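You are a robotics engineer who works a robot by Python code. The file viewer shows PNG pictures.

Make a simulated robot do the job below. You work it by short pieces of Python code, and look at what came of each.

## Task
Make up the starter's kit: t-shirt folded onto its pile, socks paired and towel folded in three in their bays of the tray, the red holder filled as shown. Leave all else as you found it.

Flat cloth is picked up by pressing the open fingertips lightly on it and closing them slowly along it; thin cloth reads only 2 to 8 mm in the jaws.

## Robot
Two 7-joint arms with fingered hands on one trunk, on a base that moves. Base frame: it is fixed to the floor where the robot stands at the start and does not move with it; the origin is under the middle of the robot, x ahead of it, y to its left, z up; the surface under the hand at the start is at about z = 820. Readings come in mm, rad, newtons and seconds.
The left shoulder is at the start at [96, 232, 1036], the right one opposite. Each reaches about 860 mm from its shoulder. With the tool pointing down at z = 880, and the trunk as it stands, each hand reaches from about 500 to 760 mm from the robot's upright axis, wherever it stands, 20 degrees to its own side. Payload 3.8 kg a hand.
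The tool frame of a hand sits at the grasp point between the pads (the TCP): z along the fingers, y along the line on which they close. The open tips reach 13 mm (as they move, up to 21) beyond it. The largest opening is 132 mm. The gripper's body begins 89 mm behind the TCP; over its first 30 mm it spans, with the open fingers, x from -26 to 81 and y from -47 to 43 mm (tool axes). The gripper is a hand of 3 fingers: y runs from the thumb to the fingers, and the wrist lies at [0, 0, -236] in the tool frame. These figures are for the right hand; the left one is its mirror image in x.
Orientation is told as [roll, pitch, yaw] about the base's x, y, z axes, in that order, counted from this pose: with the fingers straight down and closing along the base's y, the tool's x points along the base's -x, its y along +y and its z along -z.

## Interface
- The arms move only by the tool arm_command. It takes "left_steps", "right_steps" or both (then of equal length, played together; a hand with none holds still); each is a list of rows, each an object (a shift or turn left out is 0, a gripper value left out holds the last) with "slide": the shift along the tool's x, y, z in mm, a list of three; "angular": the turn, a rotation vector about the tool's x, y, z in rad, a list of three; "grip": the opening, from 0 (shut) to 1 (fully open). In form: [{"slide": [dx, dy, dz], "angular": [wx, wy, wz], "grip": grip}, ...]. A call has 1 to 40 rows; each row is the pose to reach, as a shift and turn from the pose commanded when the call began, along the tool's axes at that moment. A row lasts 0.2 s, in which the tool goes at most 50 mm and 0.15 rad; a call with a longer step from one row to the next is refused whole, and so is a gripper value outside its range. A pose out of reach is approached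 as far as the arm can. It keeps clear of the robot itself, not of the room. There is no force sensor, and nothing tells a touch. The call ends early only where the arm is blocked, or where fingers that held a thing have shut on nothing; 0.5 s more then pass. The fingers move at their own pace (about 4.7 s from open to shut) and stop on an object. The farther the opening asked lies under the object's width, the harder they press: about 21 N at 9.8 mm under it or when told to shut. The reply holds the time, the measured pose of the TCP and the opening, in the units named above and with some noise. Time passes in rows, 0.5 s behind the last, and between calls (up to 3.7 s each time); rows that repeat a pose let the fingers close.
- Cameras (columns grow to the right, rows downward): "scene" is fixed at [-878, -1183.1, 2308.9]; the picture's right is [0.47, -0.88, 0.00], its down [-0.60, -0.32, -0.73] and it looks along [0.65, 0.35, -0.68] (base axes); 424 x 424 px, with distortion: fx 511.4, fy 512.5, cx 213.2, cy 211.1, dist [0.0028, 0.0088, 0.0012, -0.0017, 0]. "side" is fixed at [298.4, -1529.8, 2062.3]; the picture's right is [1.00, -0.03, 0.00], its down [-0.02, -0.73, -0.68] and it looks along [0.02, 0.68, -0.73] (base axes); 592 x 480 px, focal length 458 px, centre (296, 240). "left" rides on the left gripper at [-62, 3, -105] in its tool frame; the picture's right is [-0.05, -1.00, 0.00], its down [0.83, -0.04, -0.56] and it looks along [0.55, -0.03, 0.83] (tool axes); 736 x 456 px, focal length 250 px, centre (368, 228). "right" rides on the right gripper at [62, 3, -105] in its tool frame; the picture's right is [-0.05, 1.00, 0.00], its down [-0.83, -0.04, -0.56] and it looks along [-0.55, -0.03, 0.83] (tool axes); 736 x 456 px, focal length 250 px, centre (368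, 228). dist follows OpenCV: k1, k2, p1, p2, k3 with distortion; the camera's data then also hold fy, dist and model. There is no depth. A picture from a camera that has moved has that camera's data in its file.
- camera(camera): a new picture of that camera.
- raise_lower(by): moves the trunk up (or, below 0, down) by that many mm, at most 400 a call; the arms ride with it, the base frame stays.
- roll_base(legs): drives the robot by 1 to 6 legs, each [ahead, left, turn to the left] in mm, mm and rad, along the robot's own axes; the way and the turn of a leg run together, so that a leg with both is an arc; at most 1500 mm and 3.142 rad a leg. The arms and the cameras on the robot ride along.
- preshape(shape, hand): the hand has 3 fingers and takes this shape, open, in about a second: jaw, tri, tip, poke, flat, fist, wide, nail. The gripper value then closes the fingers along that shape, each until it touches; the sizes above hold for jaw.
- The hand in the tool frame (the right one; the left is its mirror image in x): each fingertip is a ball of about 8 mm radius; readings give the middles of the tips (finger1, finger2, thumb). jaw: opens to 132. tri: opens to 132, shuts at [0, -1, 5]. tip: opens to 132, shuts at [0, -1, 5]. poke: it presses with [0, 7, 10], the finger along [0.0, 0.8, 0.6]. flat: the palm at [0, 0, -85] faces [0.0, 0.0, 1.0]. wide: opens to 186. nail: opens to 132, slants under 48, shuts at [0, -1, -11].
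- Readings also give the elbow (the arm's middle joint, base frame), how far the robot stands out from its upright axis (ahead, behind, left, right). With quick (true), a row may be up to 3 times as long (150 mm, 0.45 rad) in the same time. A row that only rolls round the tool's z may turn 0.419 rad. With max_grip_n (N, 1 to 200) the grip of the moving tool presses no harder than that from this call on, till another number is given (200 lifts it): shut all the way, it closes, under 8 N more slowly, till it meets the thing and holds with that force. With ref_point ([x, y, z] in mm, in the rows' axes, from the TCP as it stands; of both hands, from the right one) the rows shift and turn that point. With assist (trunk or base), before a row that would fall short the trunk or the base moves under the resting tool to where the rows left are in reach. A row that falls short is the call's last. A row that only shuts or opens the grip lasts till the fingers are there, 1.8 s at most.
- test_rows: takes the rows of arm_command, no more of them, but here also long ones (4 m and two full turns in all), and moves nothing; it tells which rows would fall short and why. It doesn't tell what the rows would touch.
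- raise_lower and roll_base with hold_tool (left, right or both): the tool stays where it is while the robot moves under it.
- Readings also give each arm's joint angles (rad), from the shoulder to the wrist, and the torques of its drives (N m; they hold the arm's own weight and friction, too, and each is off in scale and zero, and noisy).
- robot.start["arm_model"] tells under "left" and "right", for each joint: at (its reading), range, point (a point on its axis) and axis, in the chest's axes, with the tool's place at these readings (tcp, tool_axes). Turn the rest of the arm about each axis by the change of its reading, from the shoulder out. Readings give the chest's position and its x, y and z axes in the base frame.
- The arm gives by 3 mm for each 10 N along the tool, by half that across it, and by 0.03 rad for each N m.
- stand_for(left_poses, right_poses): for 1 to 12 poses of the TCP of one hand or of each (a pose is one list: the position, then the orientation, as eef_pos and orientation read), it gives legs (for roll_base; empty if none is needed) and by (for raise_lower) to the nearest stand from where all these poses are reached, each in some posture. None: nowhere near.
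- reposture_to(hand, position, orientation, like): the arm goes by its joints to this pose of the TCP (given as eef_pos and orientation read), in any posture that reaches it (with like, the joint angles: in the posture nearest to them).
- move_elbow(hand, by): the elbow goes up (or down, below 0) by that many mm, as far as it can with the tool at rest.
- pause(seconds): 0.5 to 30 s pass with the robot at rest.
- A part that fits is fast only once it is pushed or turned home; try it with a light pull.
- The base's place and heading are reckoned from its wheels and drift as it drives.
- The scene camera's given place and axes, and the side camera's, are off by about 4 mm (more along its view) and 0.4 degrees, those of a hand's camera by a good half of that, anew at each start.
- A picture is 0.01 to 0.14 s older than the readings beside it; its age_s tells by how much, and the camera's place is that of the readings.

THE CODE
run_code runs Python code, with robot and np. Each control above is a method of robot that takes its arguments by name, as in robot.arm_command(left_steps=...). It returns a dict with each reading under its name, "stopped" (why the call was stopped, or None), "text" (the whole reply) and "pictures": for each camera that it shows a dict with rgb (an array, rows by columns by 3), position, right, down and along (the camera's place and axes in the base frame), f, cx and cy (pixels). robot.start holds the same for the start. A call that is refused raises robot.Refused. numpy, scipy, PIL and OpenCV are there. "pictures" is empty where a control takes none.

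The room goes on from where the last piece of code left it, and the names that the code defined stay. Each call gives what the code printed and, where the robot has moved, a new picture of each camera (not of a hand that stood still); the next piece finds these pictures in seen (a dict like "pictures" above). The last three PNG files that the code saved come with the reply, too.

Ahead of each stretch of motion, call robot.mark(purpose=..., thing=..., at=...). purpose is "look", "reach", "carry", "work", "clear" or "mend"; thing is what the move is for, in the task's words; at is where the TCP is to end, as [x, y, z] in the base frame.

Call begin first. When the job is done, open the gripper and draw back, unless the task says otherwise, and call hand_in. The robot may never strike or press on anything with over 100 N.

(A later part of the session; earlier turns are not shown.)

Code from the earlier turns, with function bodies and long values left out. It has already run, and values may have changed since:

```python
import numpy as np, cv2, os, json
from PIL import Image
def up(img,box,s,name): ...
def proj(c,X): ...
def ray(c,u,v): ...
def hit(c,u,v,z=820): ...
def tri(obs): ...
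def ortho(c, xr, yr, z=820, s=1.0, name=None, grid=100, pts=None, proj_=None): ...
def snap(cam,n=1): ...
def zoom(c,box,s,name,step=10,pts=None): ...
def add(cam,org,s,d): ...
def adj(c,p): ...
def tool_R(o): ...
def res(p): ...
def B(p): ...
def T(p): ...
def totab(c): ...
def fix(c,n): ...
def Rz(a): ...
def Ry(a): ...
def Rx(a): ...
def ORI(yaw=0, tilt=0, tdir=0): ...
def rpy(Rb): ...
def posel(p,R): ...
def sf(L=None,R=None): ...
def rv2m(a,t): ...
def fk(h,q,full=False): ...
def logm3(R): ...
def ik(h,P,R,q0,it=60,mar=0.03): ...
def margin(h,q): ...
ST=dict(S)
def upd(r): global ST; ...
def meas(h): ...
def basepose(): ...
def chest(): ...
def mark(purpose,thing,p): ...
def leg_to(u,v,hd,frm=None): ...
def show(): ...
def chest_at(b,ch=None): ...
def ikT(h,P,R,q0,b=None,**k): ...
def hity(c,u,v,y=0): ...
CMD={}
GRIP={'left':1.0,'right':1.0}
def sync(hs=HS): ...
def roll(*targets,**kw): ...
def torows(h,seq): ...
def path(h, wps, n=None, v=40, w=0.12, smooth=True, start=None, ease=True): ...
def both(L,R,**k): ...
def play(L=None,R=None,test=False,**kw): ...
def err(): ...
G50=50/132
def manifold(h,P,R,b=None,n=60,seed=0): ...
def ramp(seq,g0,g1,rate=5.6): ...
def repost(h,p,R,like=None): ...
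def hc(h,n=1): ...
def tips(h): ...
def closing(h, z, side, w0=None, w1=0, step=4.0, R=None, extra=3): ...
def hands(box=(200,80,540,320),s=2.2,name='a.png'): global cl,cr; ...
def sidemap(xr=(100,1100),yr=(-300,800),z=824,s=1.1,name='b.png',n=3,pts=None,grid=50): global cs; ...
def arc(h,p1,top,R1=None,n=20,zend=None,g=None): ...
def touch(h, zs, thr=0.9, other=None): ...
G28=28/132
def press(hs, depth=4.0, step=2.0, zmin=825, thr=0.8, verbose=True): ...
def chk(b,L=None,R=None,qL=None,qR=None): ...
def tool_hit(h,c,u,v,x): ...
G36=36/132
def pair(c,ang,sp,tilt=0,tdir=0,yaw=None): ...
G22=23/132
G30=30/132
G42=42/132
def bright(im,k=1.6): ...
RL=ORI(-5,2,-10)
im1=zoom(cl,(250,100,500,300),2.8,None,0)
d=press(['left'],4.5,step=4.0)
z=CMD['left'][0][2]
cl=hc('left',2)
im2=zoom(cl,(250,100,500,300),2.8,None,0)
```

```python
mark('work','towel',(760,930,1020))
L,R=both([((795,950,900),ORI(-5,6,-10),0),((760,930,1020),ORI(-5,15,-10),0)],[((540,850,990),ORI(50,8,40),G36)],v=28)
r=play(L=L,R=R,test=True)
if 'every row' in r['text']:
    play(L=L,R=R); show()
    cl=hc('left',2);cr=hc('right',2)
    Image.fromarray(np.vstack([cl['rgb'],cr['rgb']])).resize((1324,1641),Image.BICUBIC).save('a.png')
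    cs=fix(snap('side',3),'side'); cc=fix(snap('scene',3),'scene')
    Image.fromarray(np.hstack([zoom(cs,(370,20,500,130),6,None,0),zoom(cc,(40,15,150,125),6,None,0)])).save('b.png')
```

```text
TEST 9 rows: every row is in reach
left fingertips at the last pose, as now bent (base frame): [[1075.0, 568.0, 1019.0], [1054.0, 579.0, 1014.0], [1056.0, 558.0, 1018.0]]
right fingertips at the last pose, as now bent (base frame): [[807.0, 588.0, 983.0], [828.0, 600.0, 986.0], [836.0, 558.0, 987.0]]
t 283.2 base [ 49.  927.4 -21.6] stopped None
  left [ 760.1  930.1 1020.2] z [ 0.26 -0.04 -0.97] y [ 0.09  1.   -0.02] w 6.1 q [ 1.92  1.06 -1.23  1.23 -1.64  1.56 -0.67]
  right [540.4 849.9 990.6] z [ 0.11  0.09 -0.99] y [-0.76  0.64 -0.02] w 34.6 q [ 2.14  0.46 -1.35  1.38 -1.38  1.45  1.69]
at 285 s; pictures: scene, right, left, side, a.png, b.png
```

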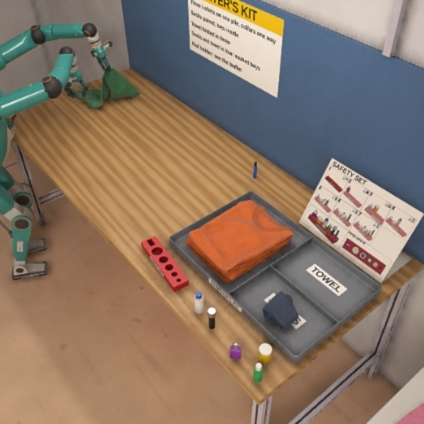

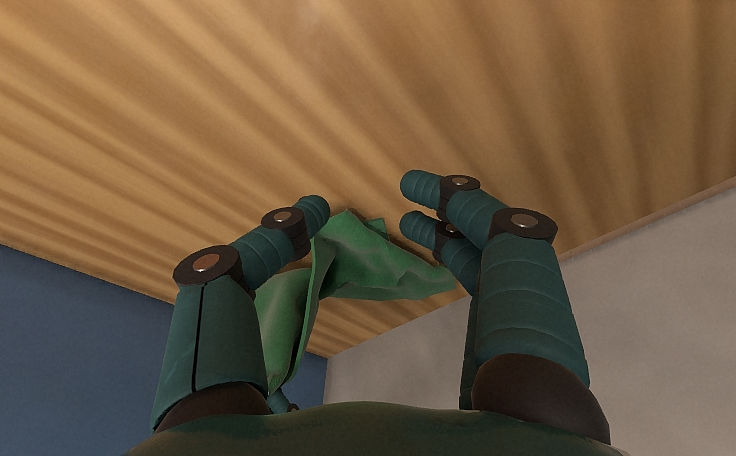

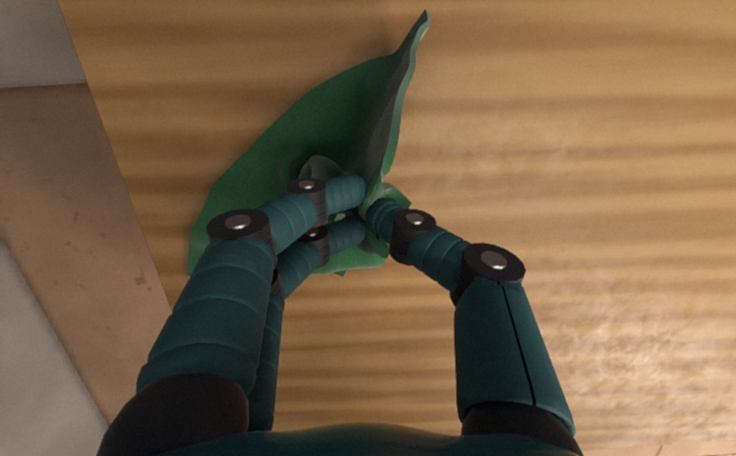

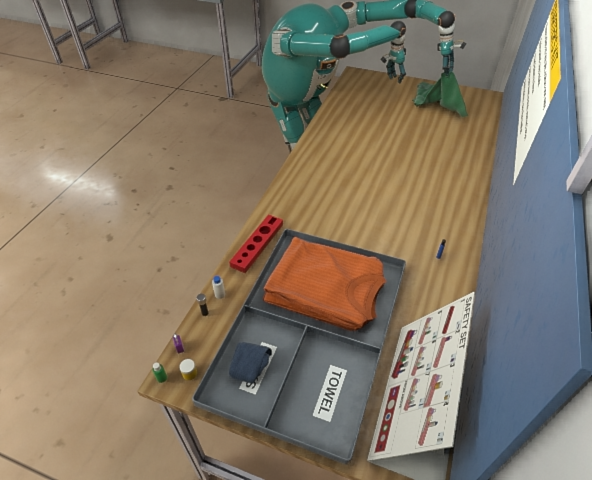

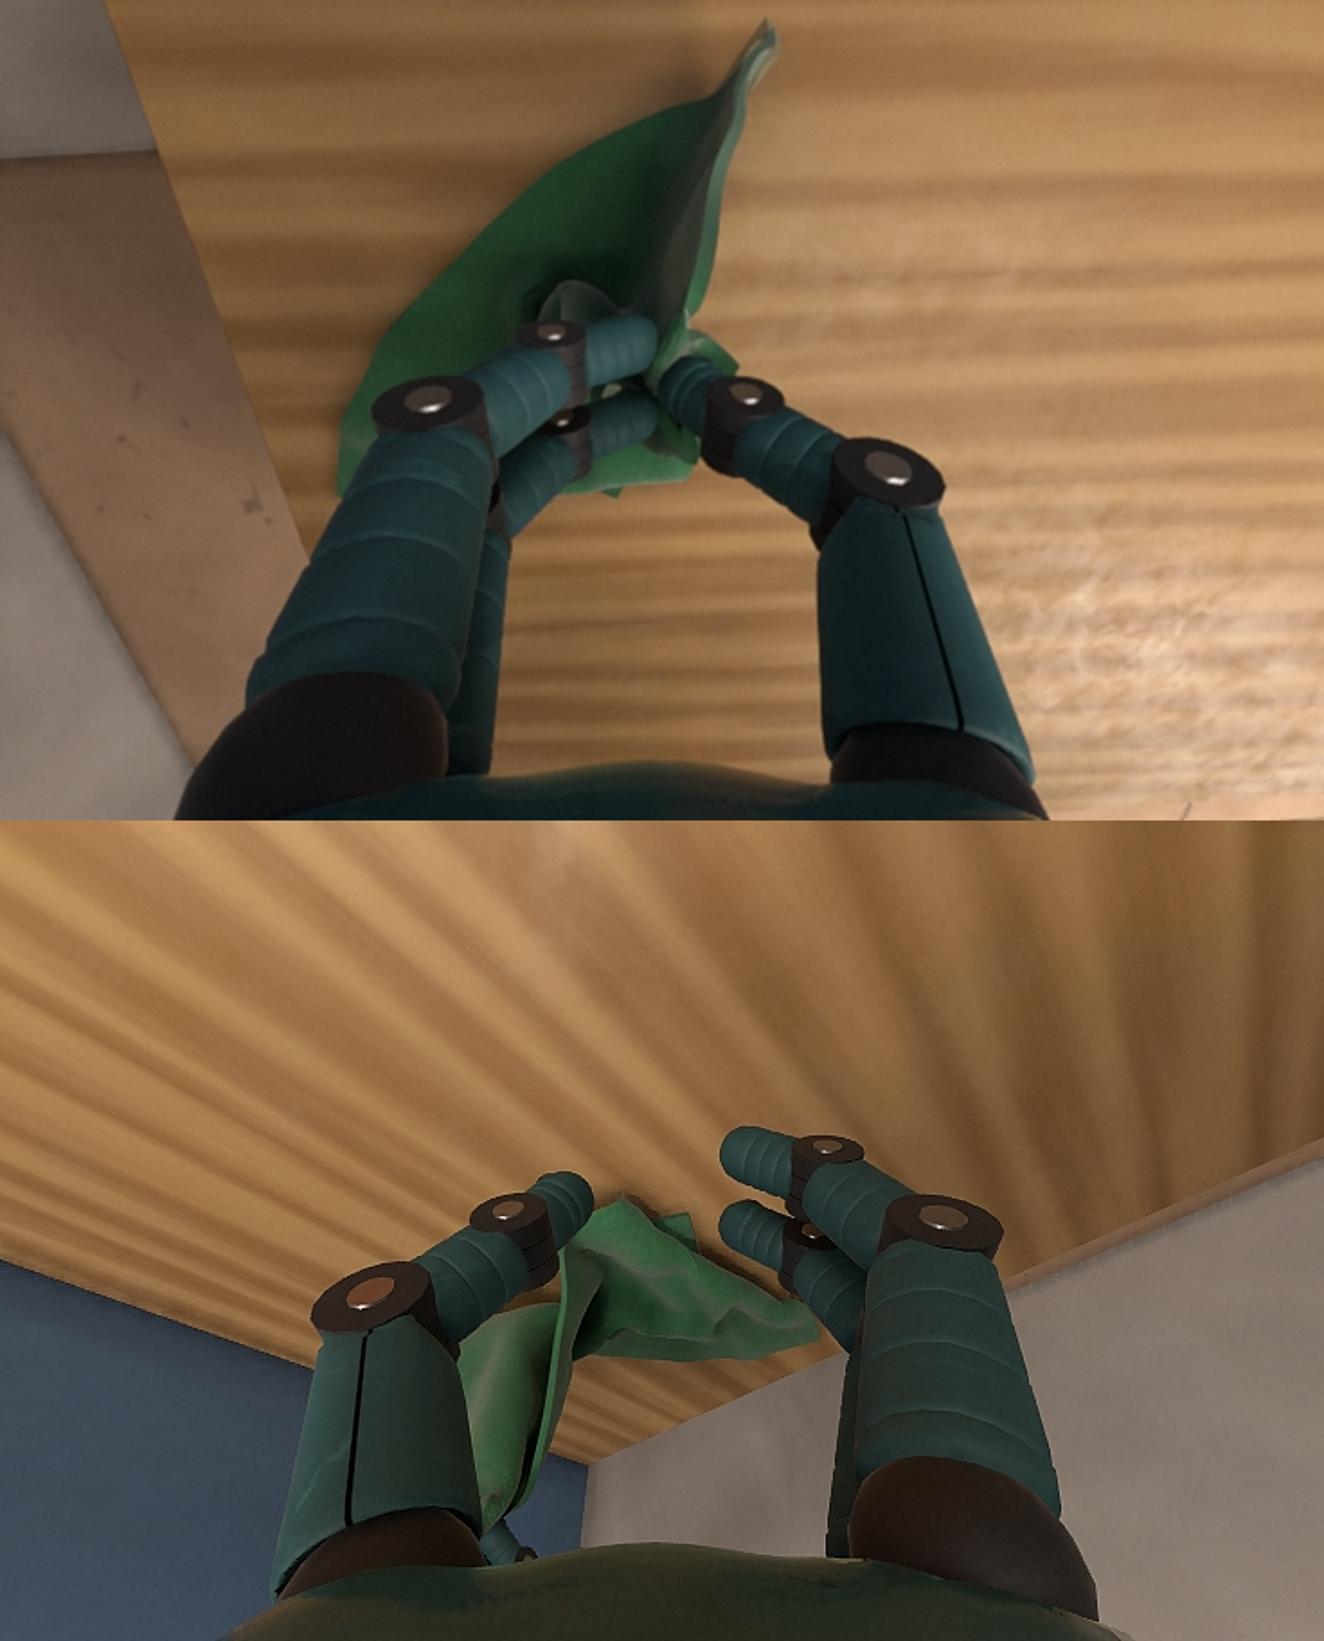

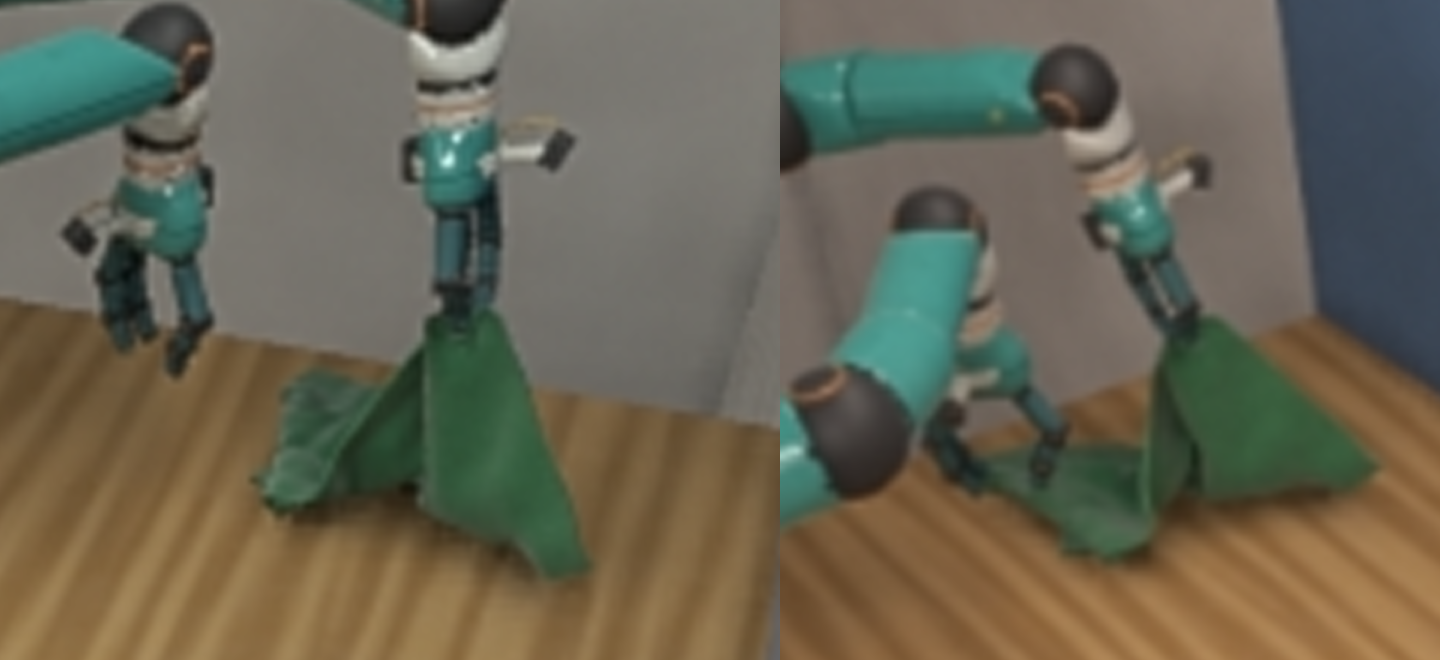

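```python
cr=hc('right',5); cl=hc('left',5)
a=zoom(cr,(230,180,480,430),5,None,10)
Image.fromarray(np.array(bright(a[::-1,::-1].copy(),1.3))).save('a.png')
zoom(cr,(230,180,480,430),5,'c.png',10)
cs=fix(snap('side',8),'side'); cc=fix(snap('scene',8),'scene')
Image.fromarray(np.hstack([zoom(cs,(405,60,480,125),10,None,5),zoom(cc,(70,55,145,120),10,None,5)])).save('b.png')
```

```text
at 285 s; pictures: a.png, c.png, b.png
```

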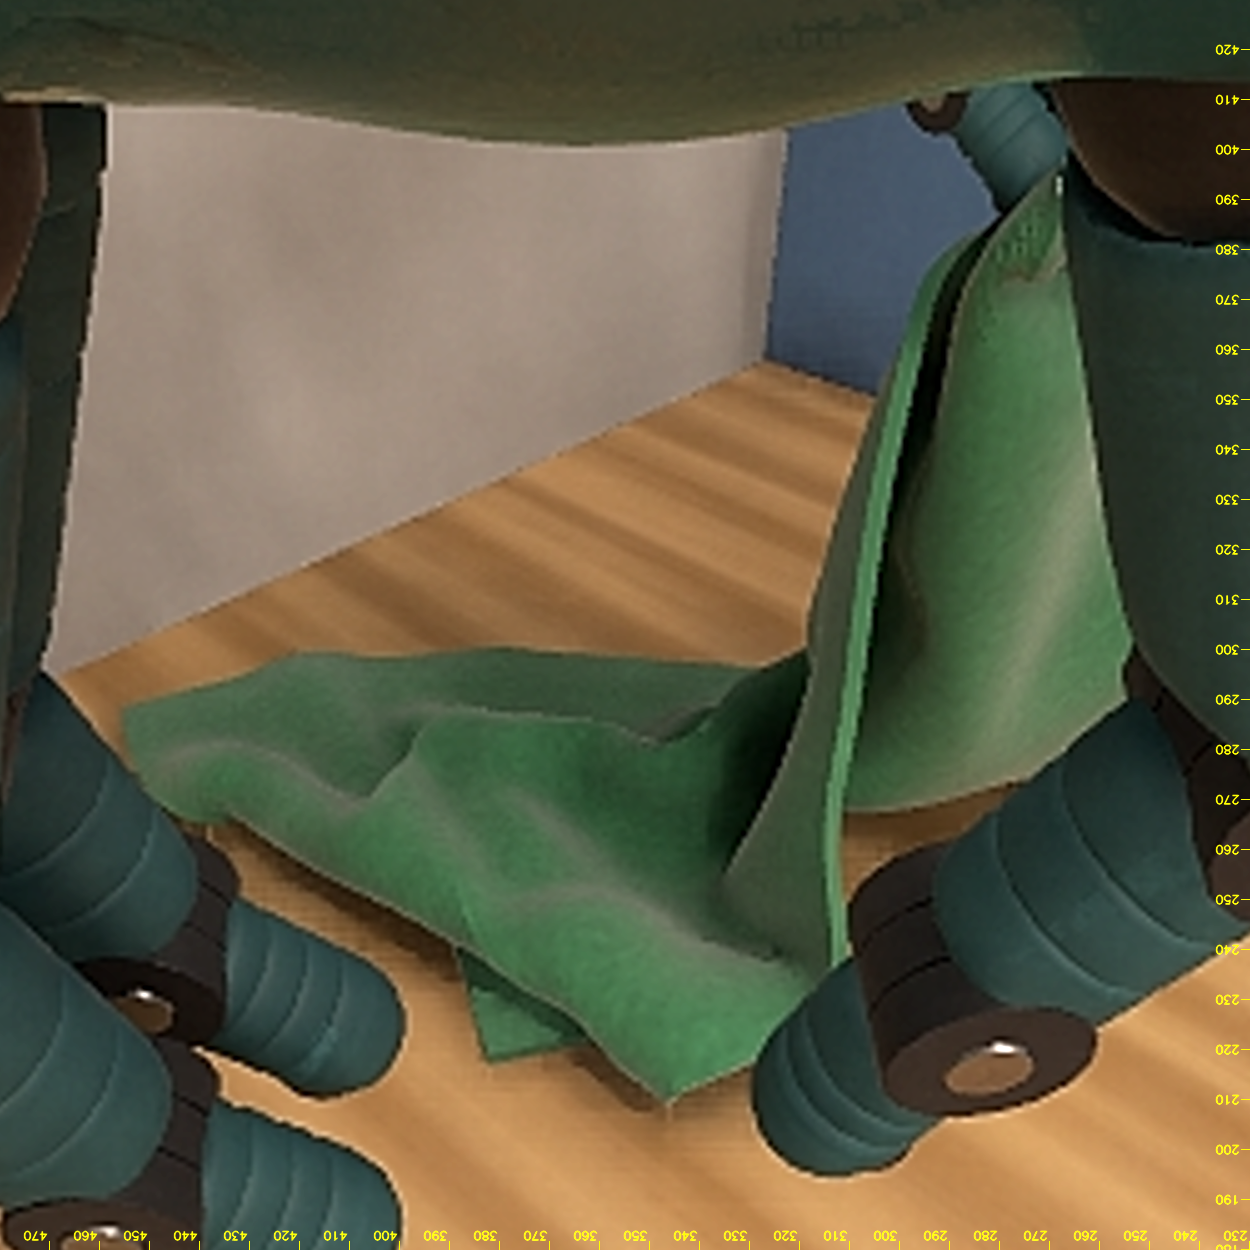

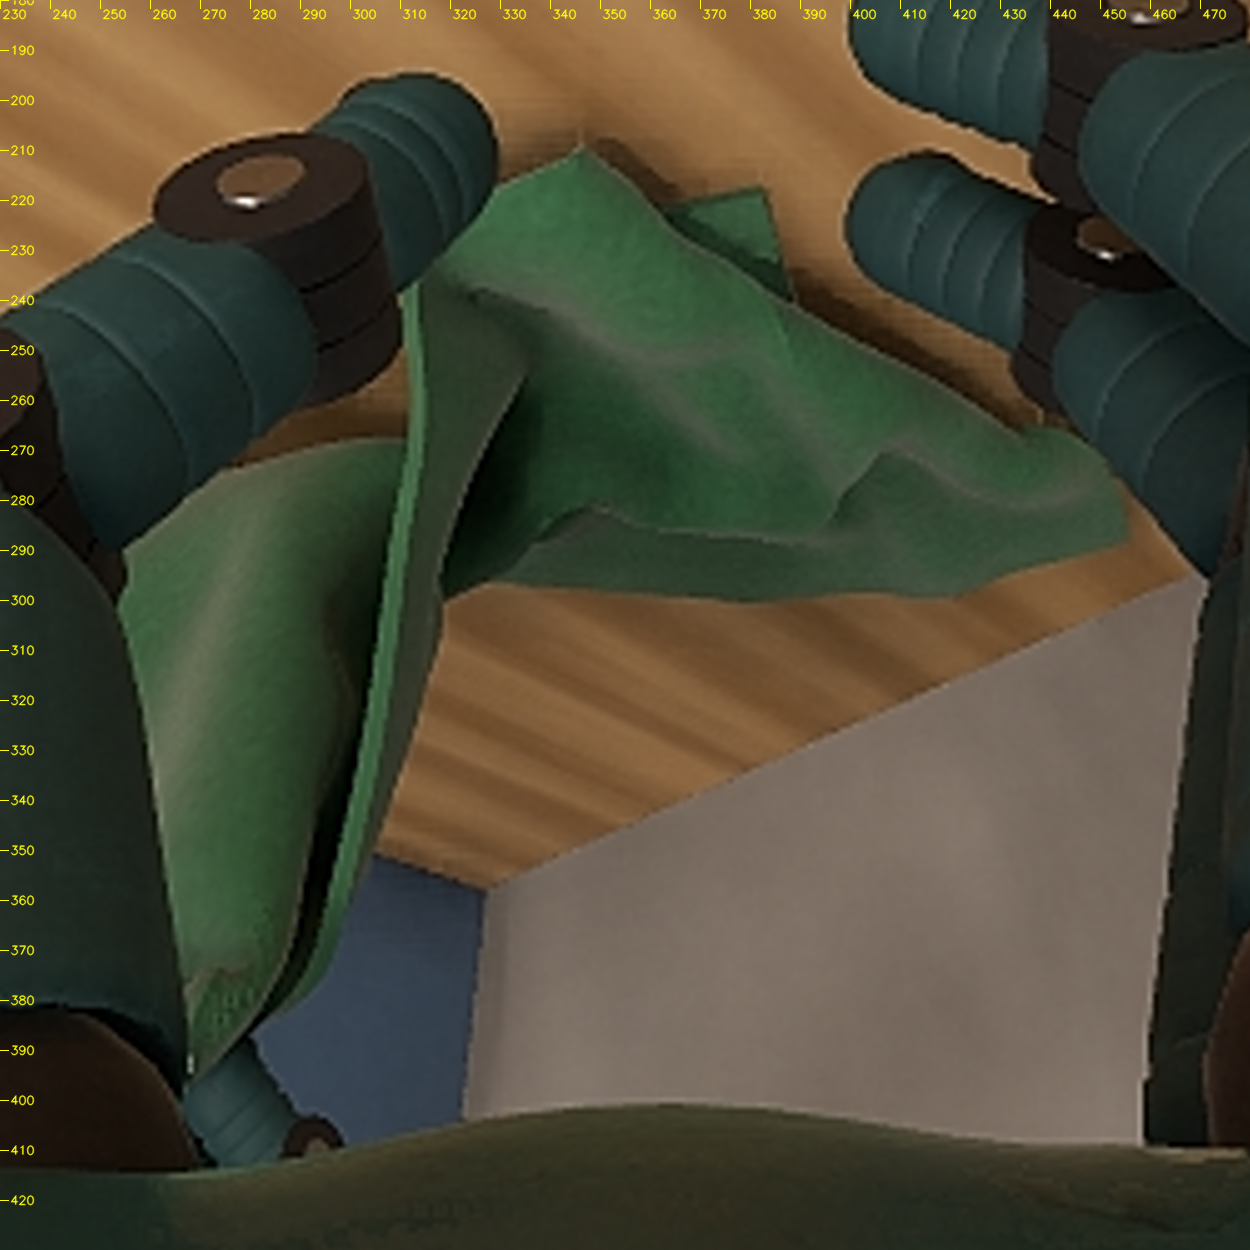

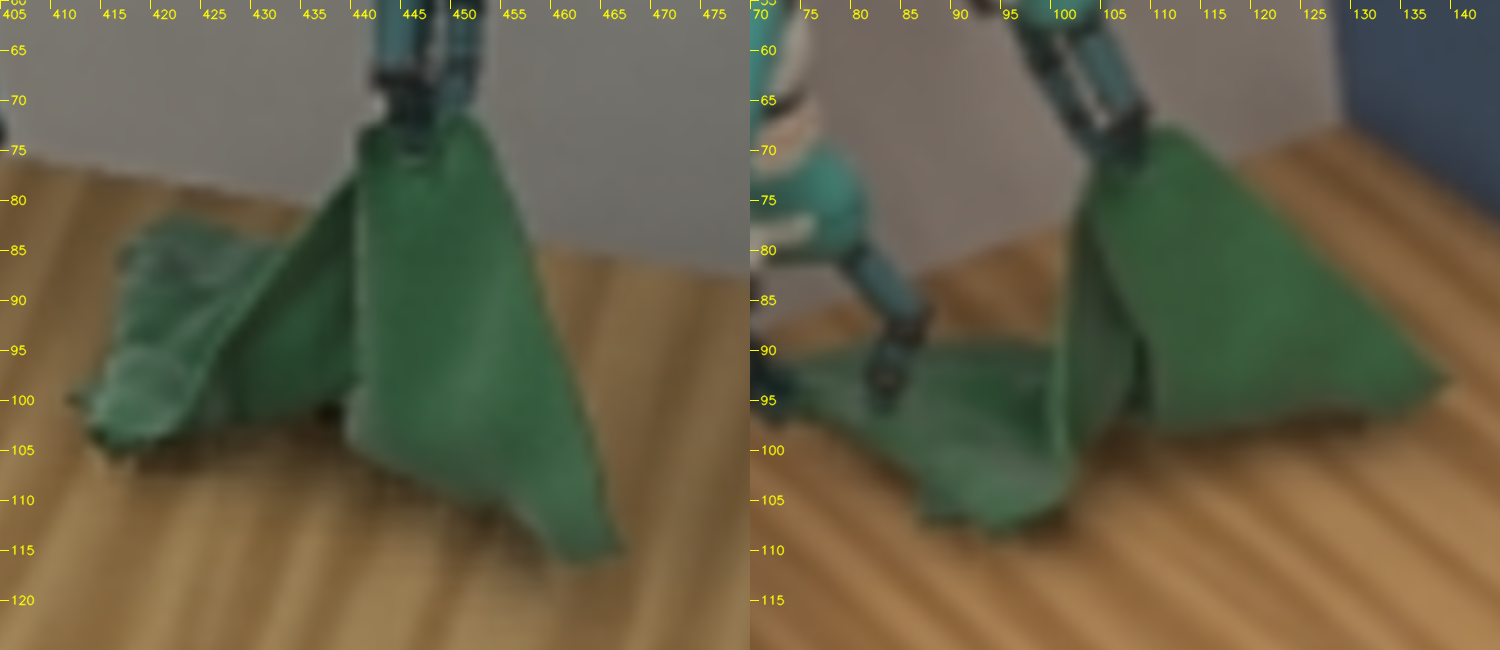

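```python
print('far tip',tri([(cs,466,115),(cc,139,93)]),hit(cl,426,11,826))
print('tri bottom-left',tri([(cs,440,104),(cc,110,98)]))
print('grasp',tri([(cs,446,75),(cc,107,71.5)]))
print('C1',tri([(cs,412,100),(cc,87,107)]),hit(cr,383,217.5,827),hit(cl,342,276,827),tri([(cr,383,217.5),(cl,342,276)]))
print('fold pt',hit(cr,346,209,832), 'left-near',hit(cr,455,288,828),hit(cr,420,299,828),hit(cl,188,272,828))
ortho(cl,(560,920),(820,1220),z=827,s=2.5,name='c.png',grid=50)
ortho(cr,(560,920),(820,1220),z=827,s=2.5,name='b.png',grid=50)
zoom(cl,(170,0,470,300),4,'a.png',10)
```

```text
far tip (array([926.56540594, 812.04128872, 855.12926185]), array([1.5, 1.5])) [917.08599362 857.51308673 826.        ]
tri bottom-left (array([792.29632301, 906.46900061, 833.24232657]), array([0.2, 0.2]))
grasp (array([ 788.46726654,  882.67225166, 1002.13919754]), array([2.5, 2.5]))
C1 (array([650.71443249, 913.94417335, 825.34407542]), array([1.3, 1.3])) [621.1423175  961.87663623 827.        ] [617.58305007 964.70665317 827.        ] (array([619.74205723, 962.80760746, 828.75210153]), array([1.9, 1.9]))
fold pt [644.16782449 916.29871105 832.        ] left-near [ 632.24725586 1165.76780178  828.        ] [ 697.62851569 1153.90663752  828.        ] [ 636.18614118 1171.22782078  828.        ]
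at 285 s; pictures: c.png, b.png, a.png
```

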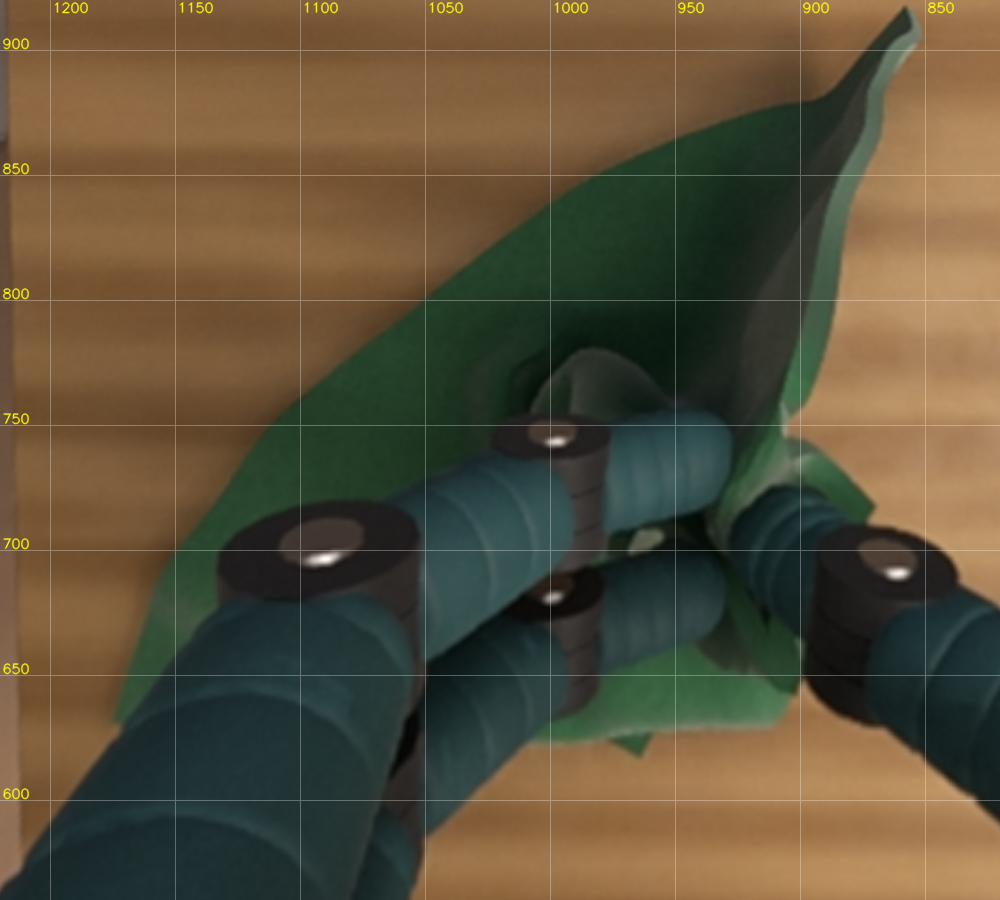

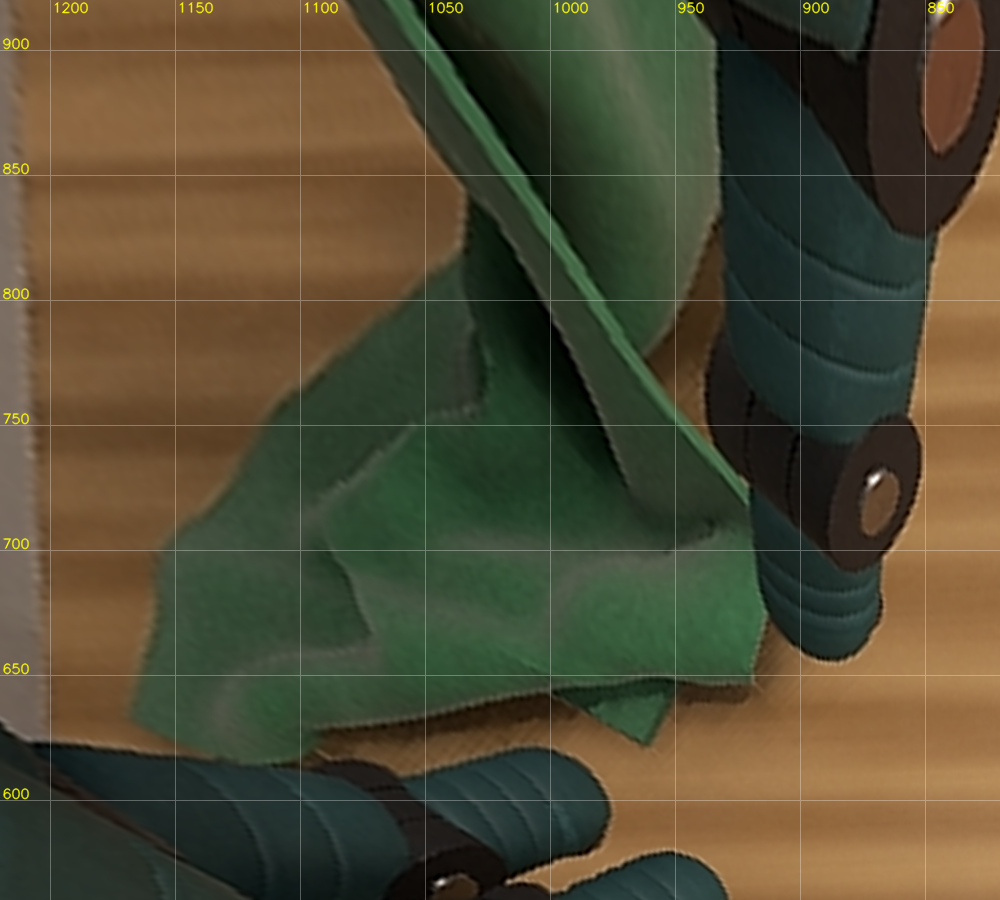

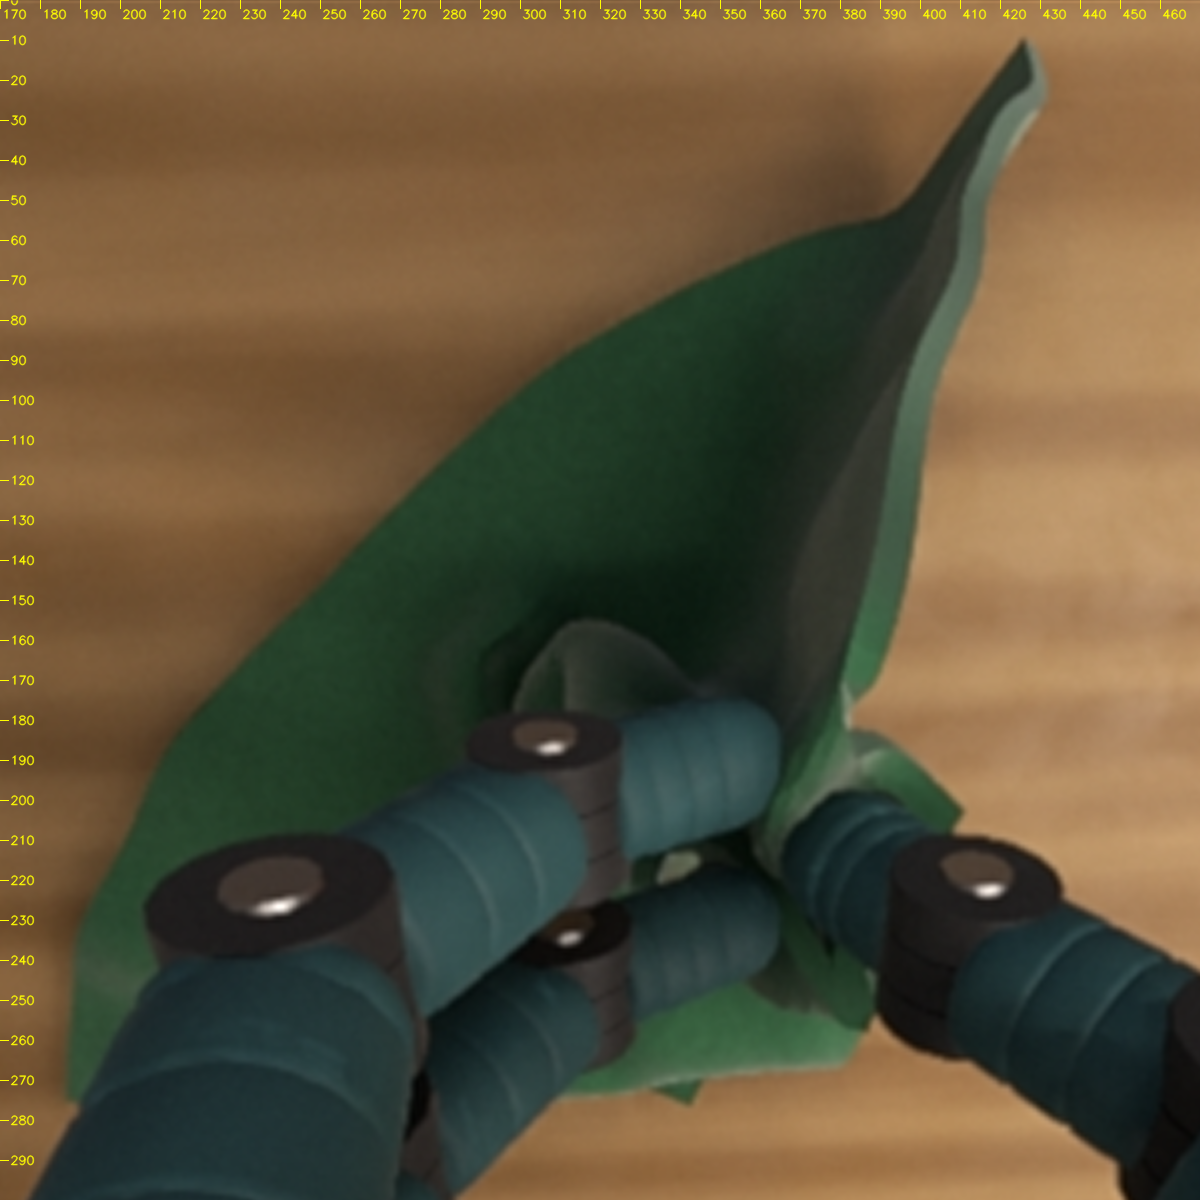

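```python
def RB(a,l,z,b=None):
    b=basepose() if b is None else b
    return np.array([b[0],b[1],0])+Rz(b[2])@np.array([a,l,0.])+np.array([0,0,z])
hd=basepose()[2]
pL=RB(560,130,1180); RLn=ORI(hd-60,28,hd)
pR=RB(520,-190,1080); RRn=ORI(hd+90,35,hd+80)
print(pL,pR)
chk(basepose(),L=[(pL,RLn)],R=[(pR,RRn)])
Lw=[((720,910,1120),ORI(hd-15,22,hd),0),(pL,RLn,0)]
Rw=[(pR,RRn,G50)]
L,R=both(Lw,Rw,v=30,w=0.1)
r=play(L=L,R=R,test=True)
```

```text
[ 617.51759892  842.36192625 1180.        ] [ 462.63902921  559.49689015 1080.        ]
   left [ 618.  842. 1180.] e 0.1 q [ 2.33  1.09 -1.29  1.65 -1.51  1.63 -1.53] mar 0.38 elbow [ 480. 1165. 1295.]
   right [ 463.  559. 1080.] e 0.0 q [ 1.79  1.43 -1.04  1.69 -0.97  1.33  0.72] mar 0.68 elbow [ 111.  375. 1197.]
TEST 17 rows: every row is in reach
left fingertips at the last pose, as now bent (base frame): [[899.0, 526.0, 1183.0], [906.0, 548.0, 1177.0], [888.0, 541.0, 1175.0]]
right fingertips at the last pose, as now bent (base frame): [[620.0, 351.0, 1065.0], [633.0, 366.0, 1080.0], [662.0, 320.0, 1079.0]]
at 285 s; pictures: scene, side
```

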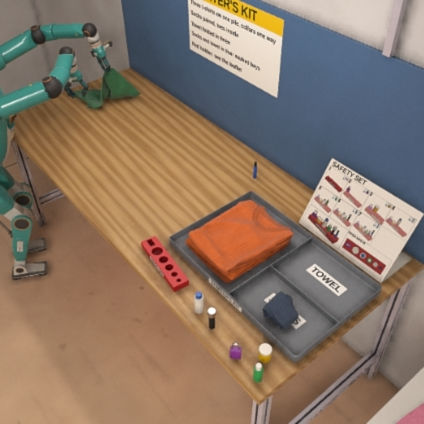

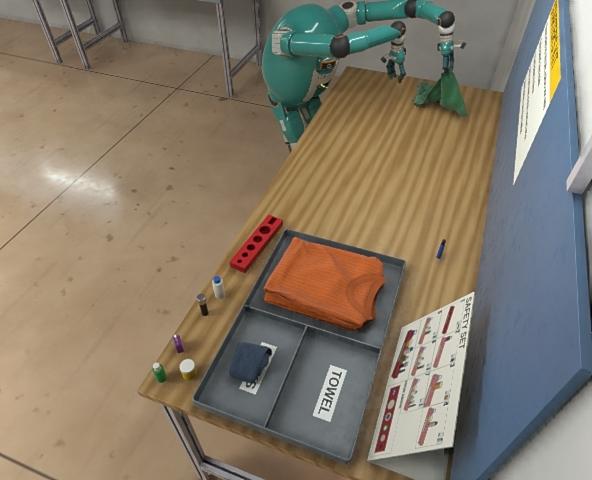

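```python
mark('work','towel',pL)
play(L=L,R=R); show()
def fixed2(bs=(350,0,500,130),bc=(30,0,160,130),s=5.4,name='b.png',n=4,step=10):
    global cs,cc
    cs=fix(snap('side',n),'side'); cc=fix(snap('scene',n),'scene')
    a=zoom(cs,bs,s,None,step); b=zoom(cc,bc,s,None,step); H=max(a.shape[0],b.shape[0])
    pad=lambda x:np.pad(x,((0,H-x.shape[0]),(0,0),(0,0)))
    Image.fromarray(np.hstack([pad(a),pad(b)])).save(name)
def both_cams(name='a.png',k=1.8,n=2):
    global cl,cr
    cl=hc('left',n);cr=hc('right',n)
    Image.fromarray(np.vstack([zoom(cl,(0,0,736,456),k,None,50),zoom(cr,(0,0,736,456),k,None,50)])).save(name)
both_cams(); fixed2()
```

```text
t 288.4 base [ 49.  927.4 -21.6] stopped None
  left [ 616.8  842.3 1179.9] z [ 0.44 -0.17 -0.88] y [0.89 0.18 0.41] w 2.9 q [ 2.22  1.06 -1.14  1.66 -1.58  1.72 -1.52]
  right [ 461.9  558.7 1080. ] z [ 0.3   0.49 -0.82] y [-0.91  0.4  -0.1 ] w 47.9 q [ 1.73  1.41 -0.98  1.68 -1.    1.35  0.73]
at 290 s; pictures: scene, right, left, side, a.png, b.png
```

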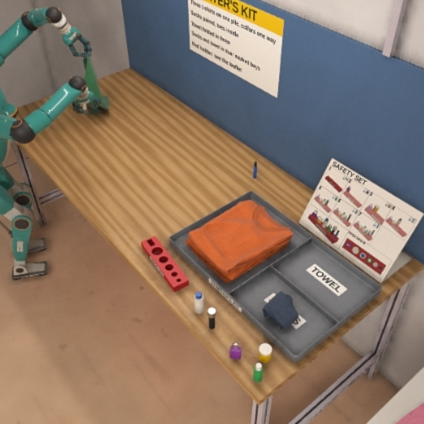

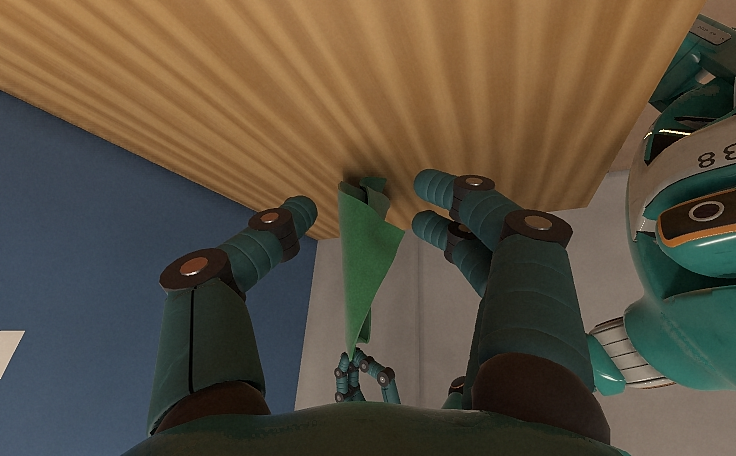

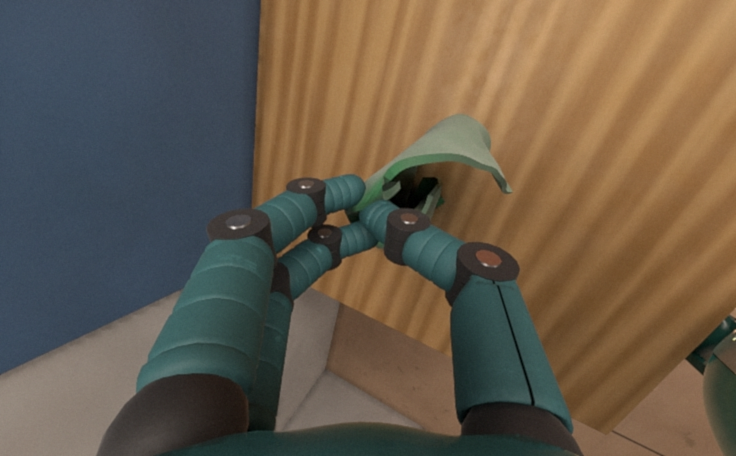

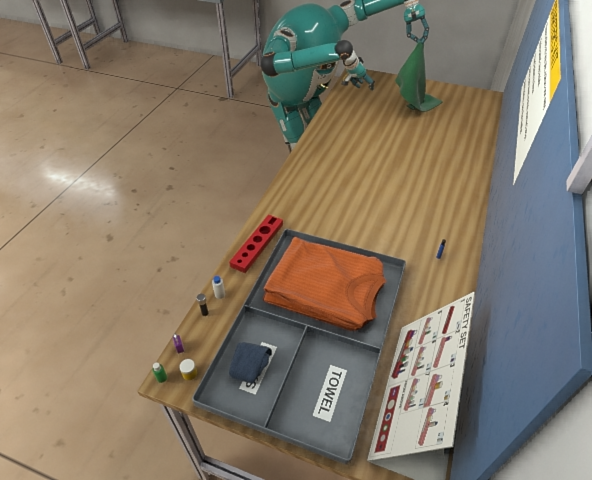

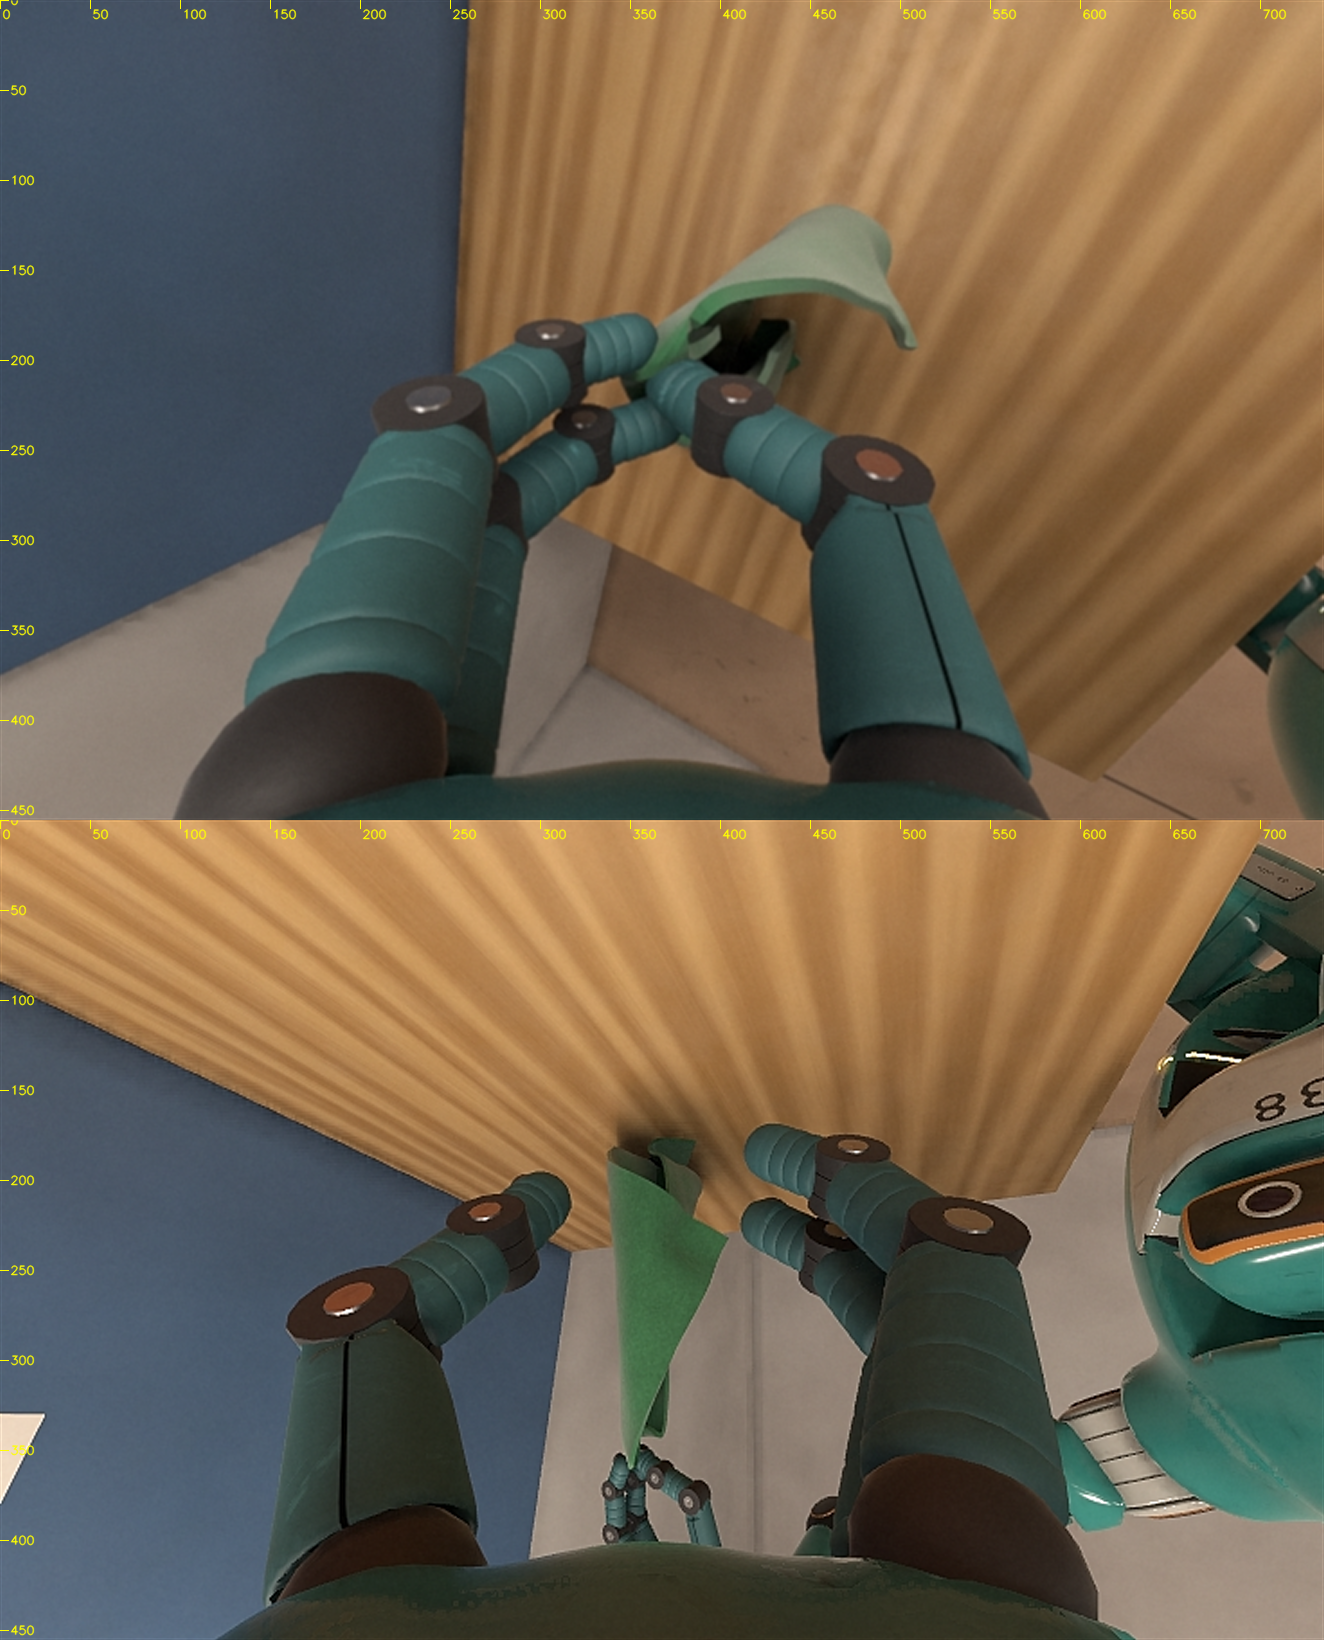

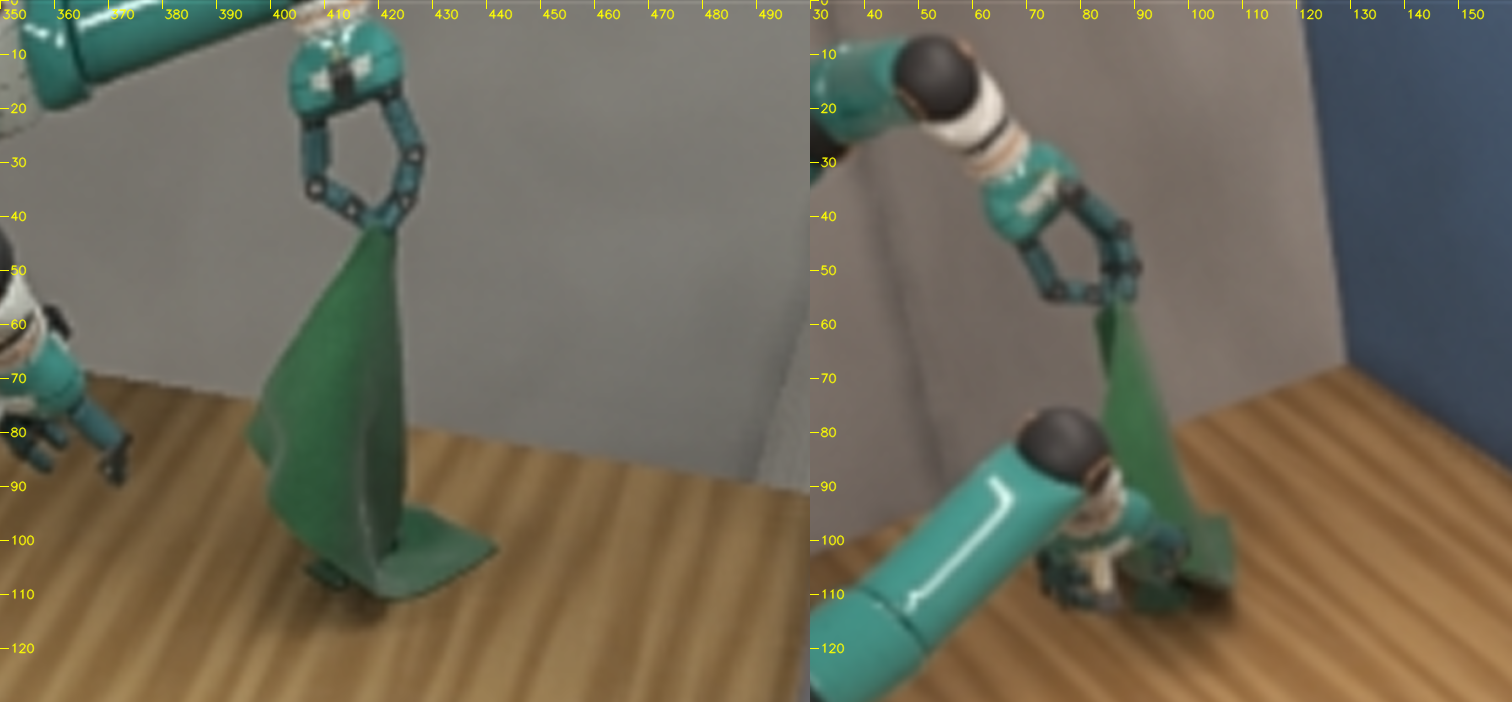

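```python
cl=hc('left',4);cr=hc('right',4)
zoom(cl,(330,100,530,260),6,'a.png',10)
zoom(cr,(320,160,440,380),5.5,'b.png',10)
X,e=tri([(cl,509,192.5),(cr,403.5,232)]);print(X,e)
print(robot.pause.__doc__ if False else '', ST['left_fingertips'],ST['left_width'])
```

```text
[536.9243775  834.68049863 980.71721106] [1.5 1.5]
 [[-12.1, 7.8, 4.6], [12.7, -0.1, 1.5], [-0.6, -5.1, 1.5]] 2.9
at 290 s; pictures: a.png, b.png
```

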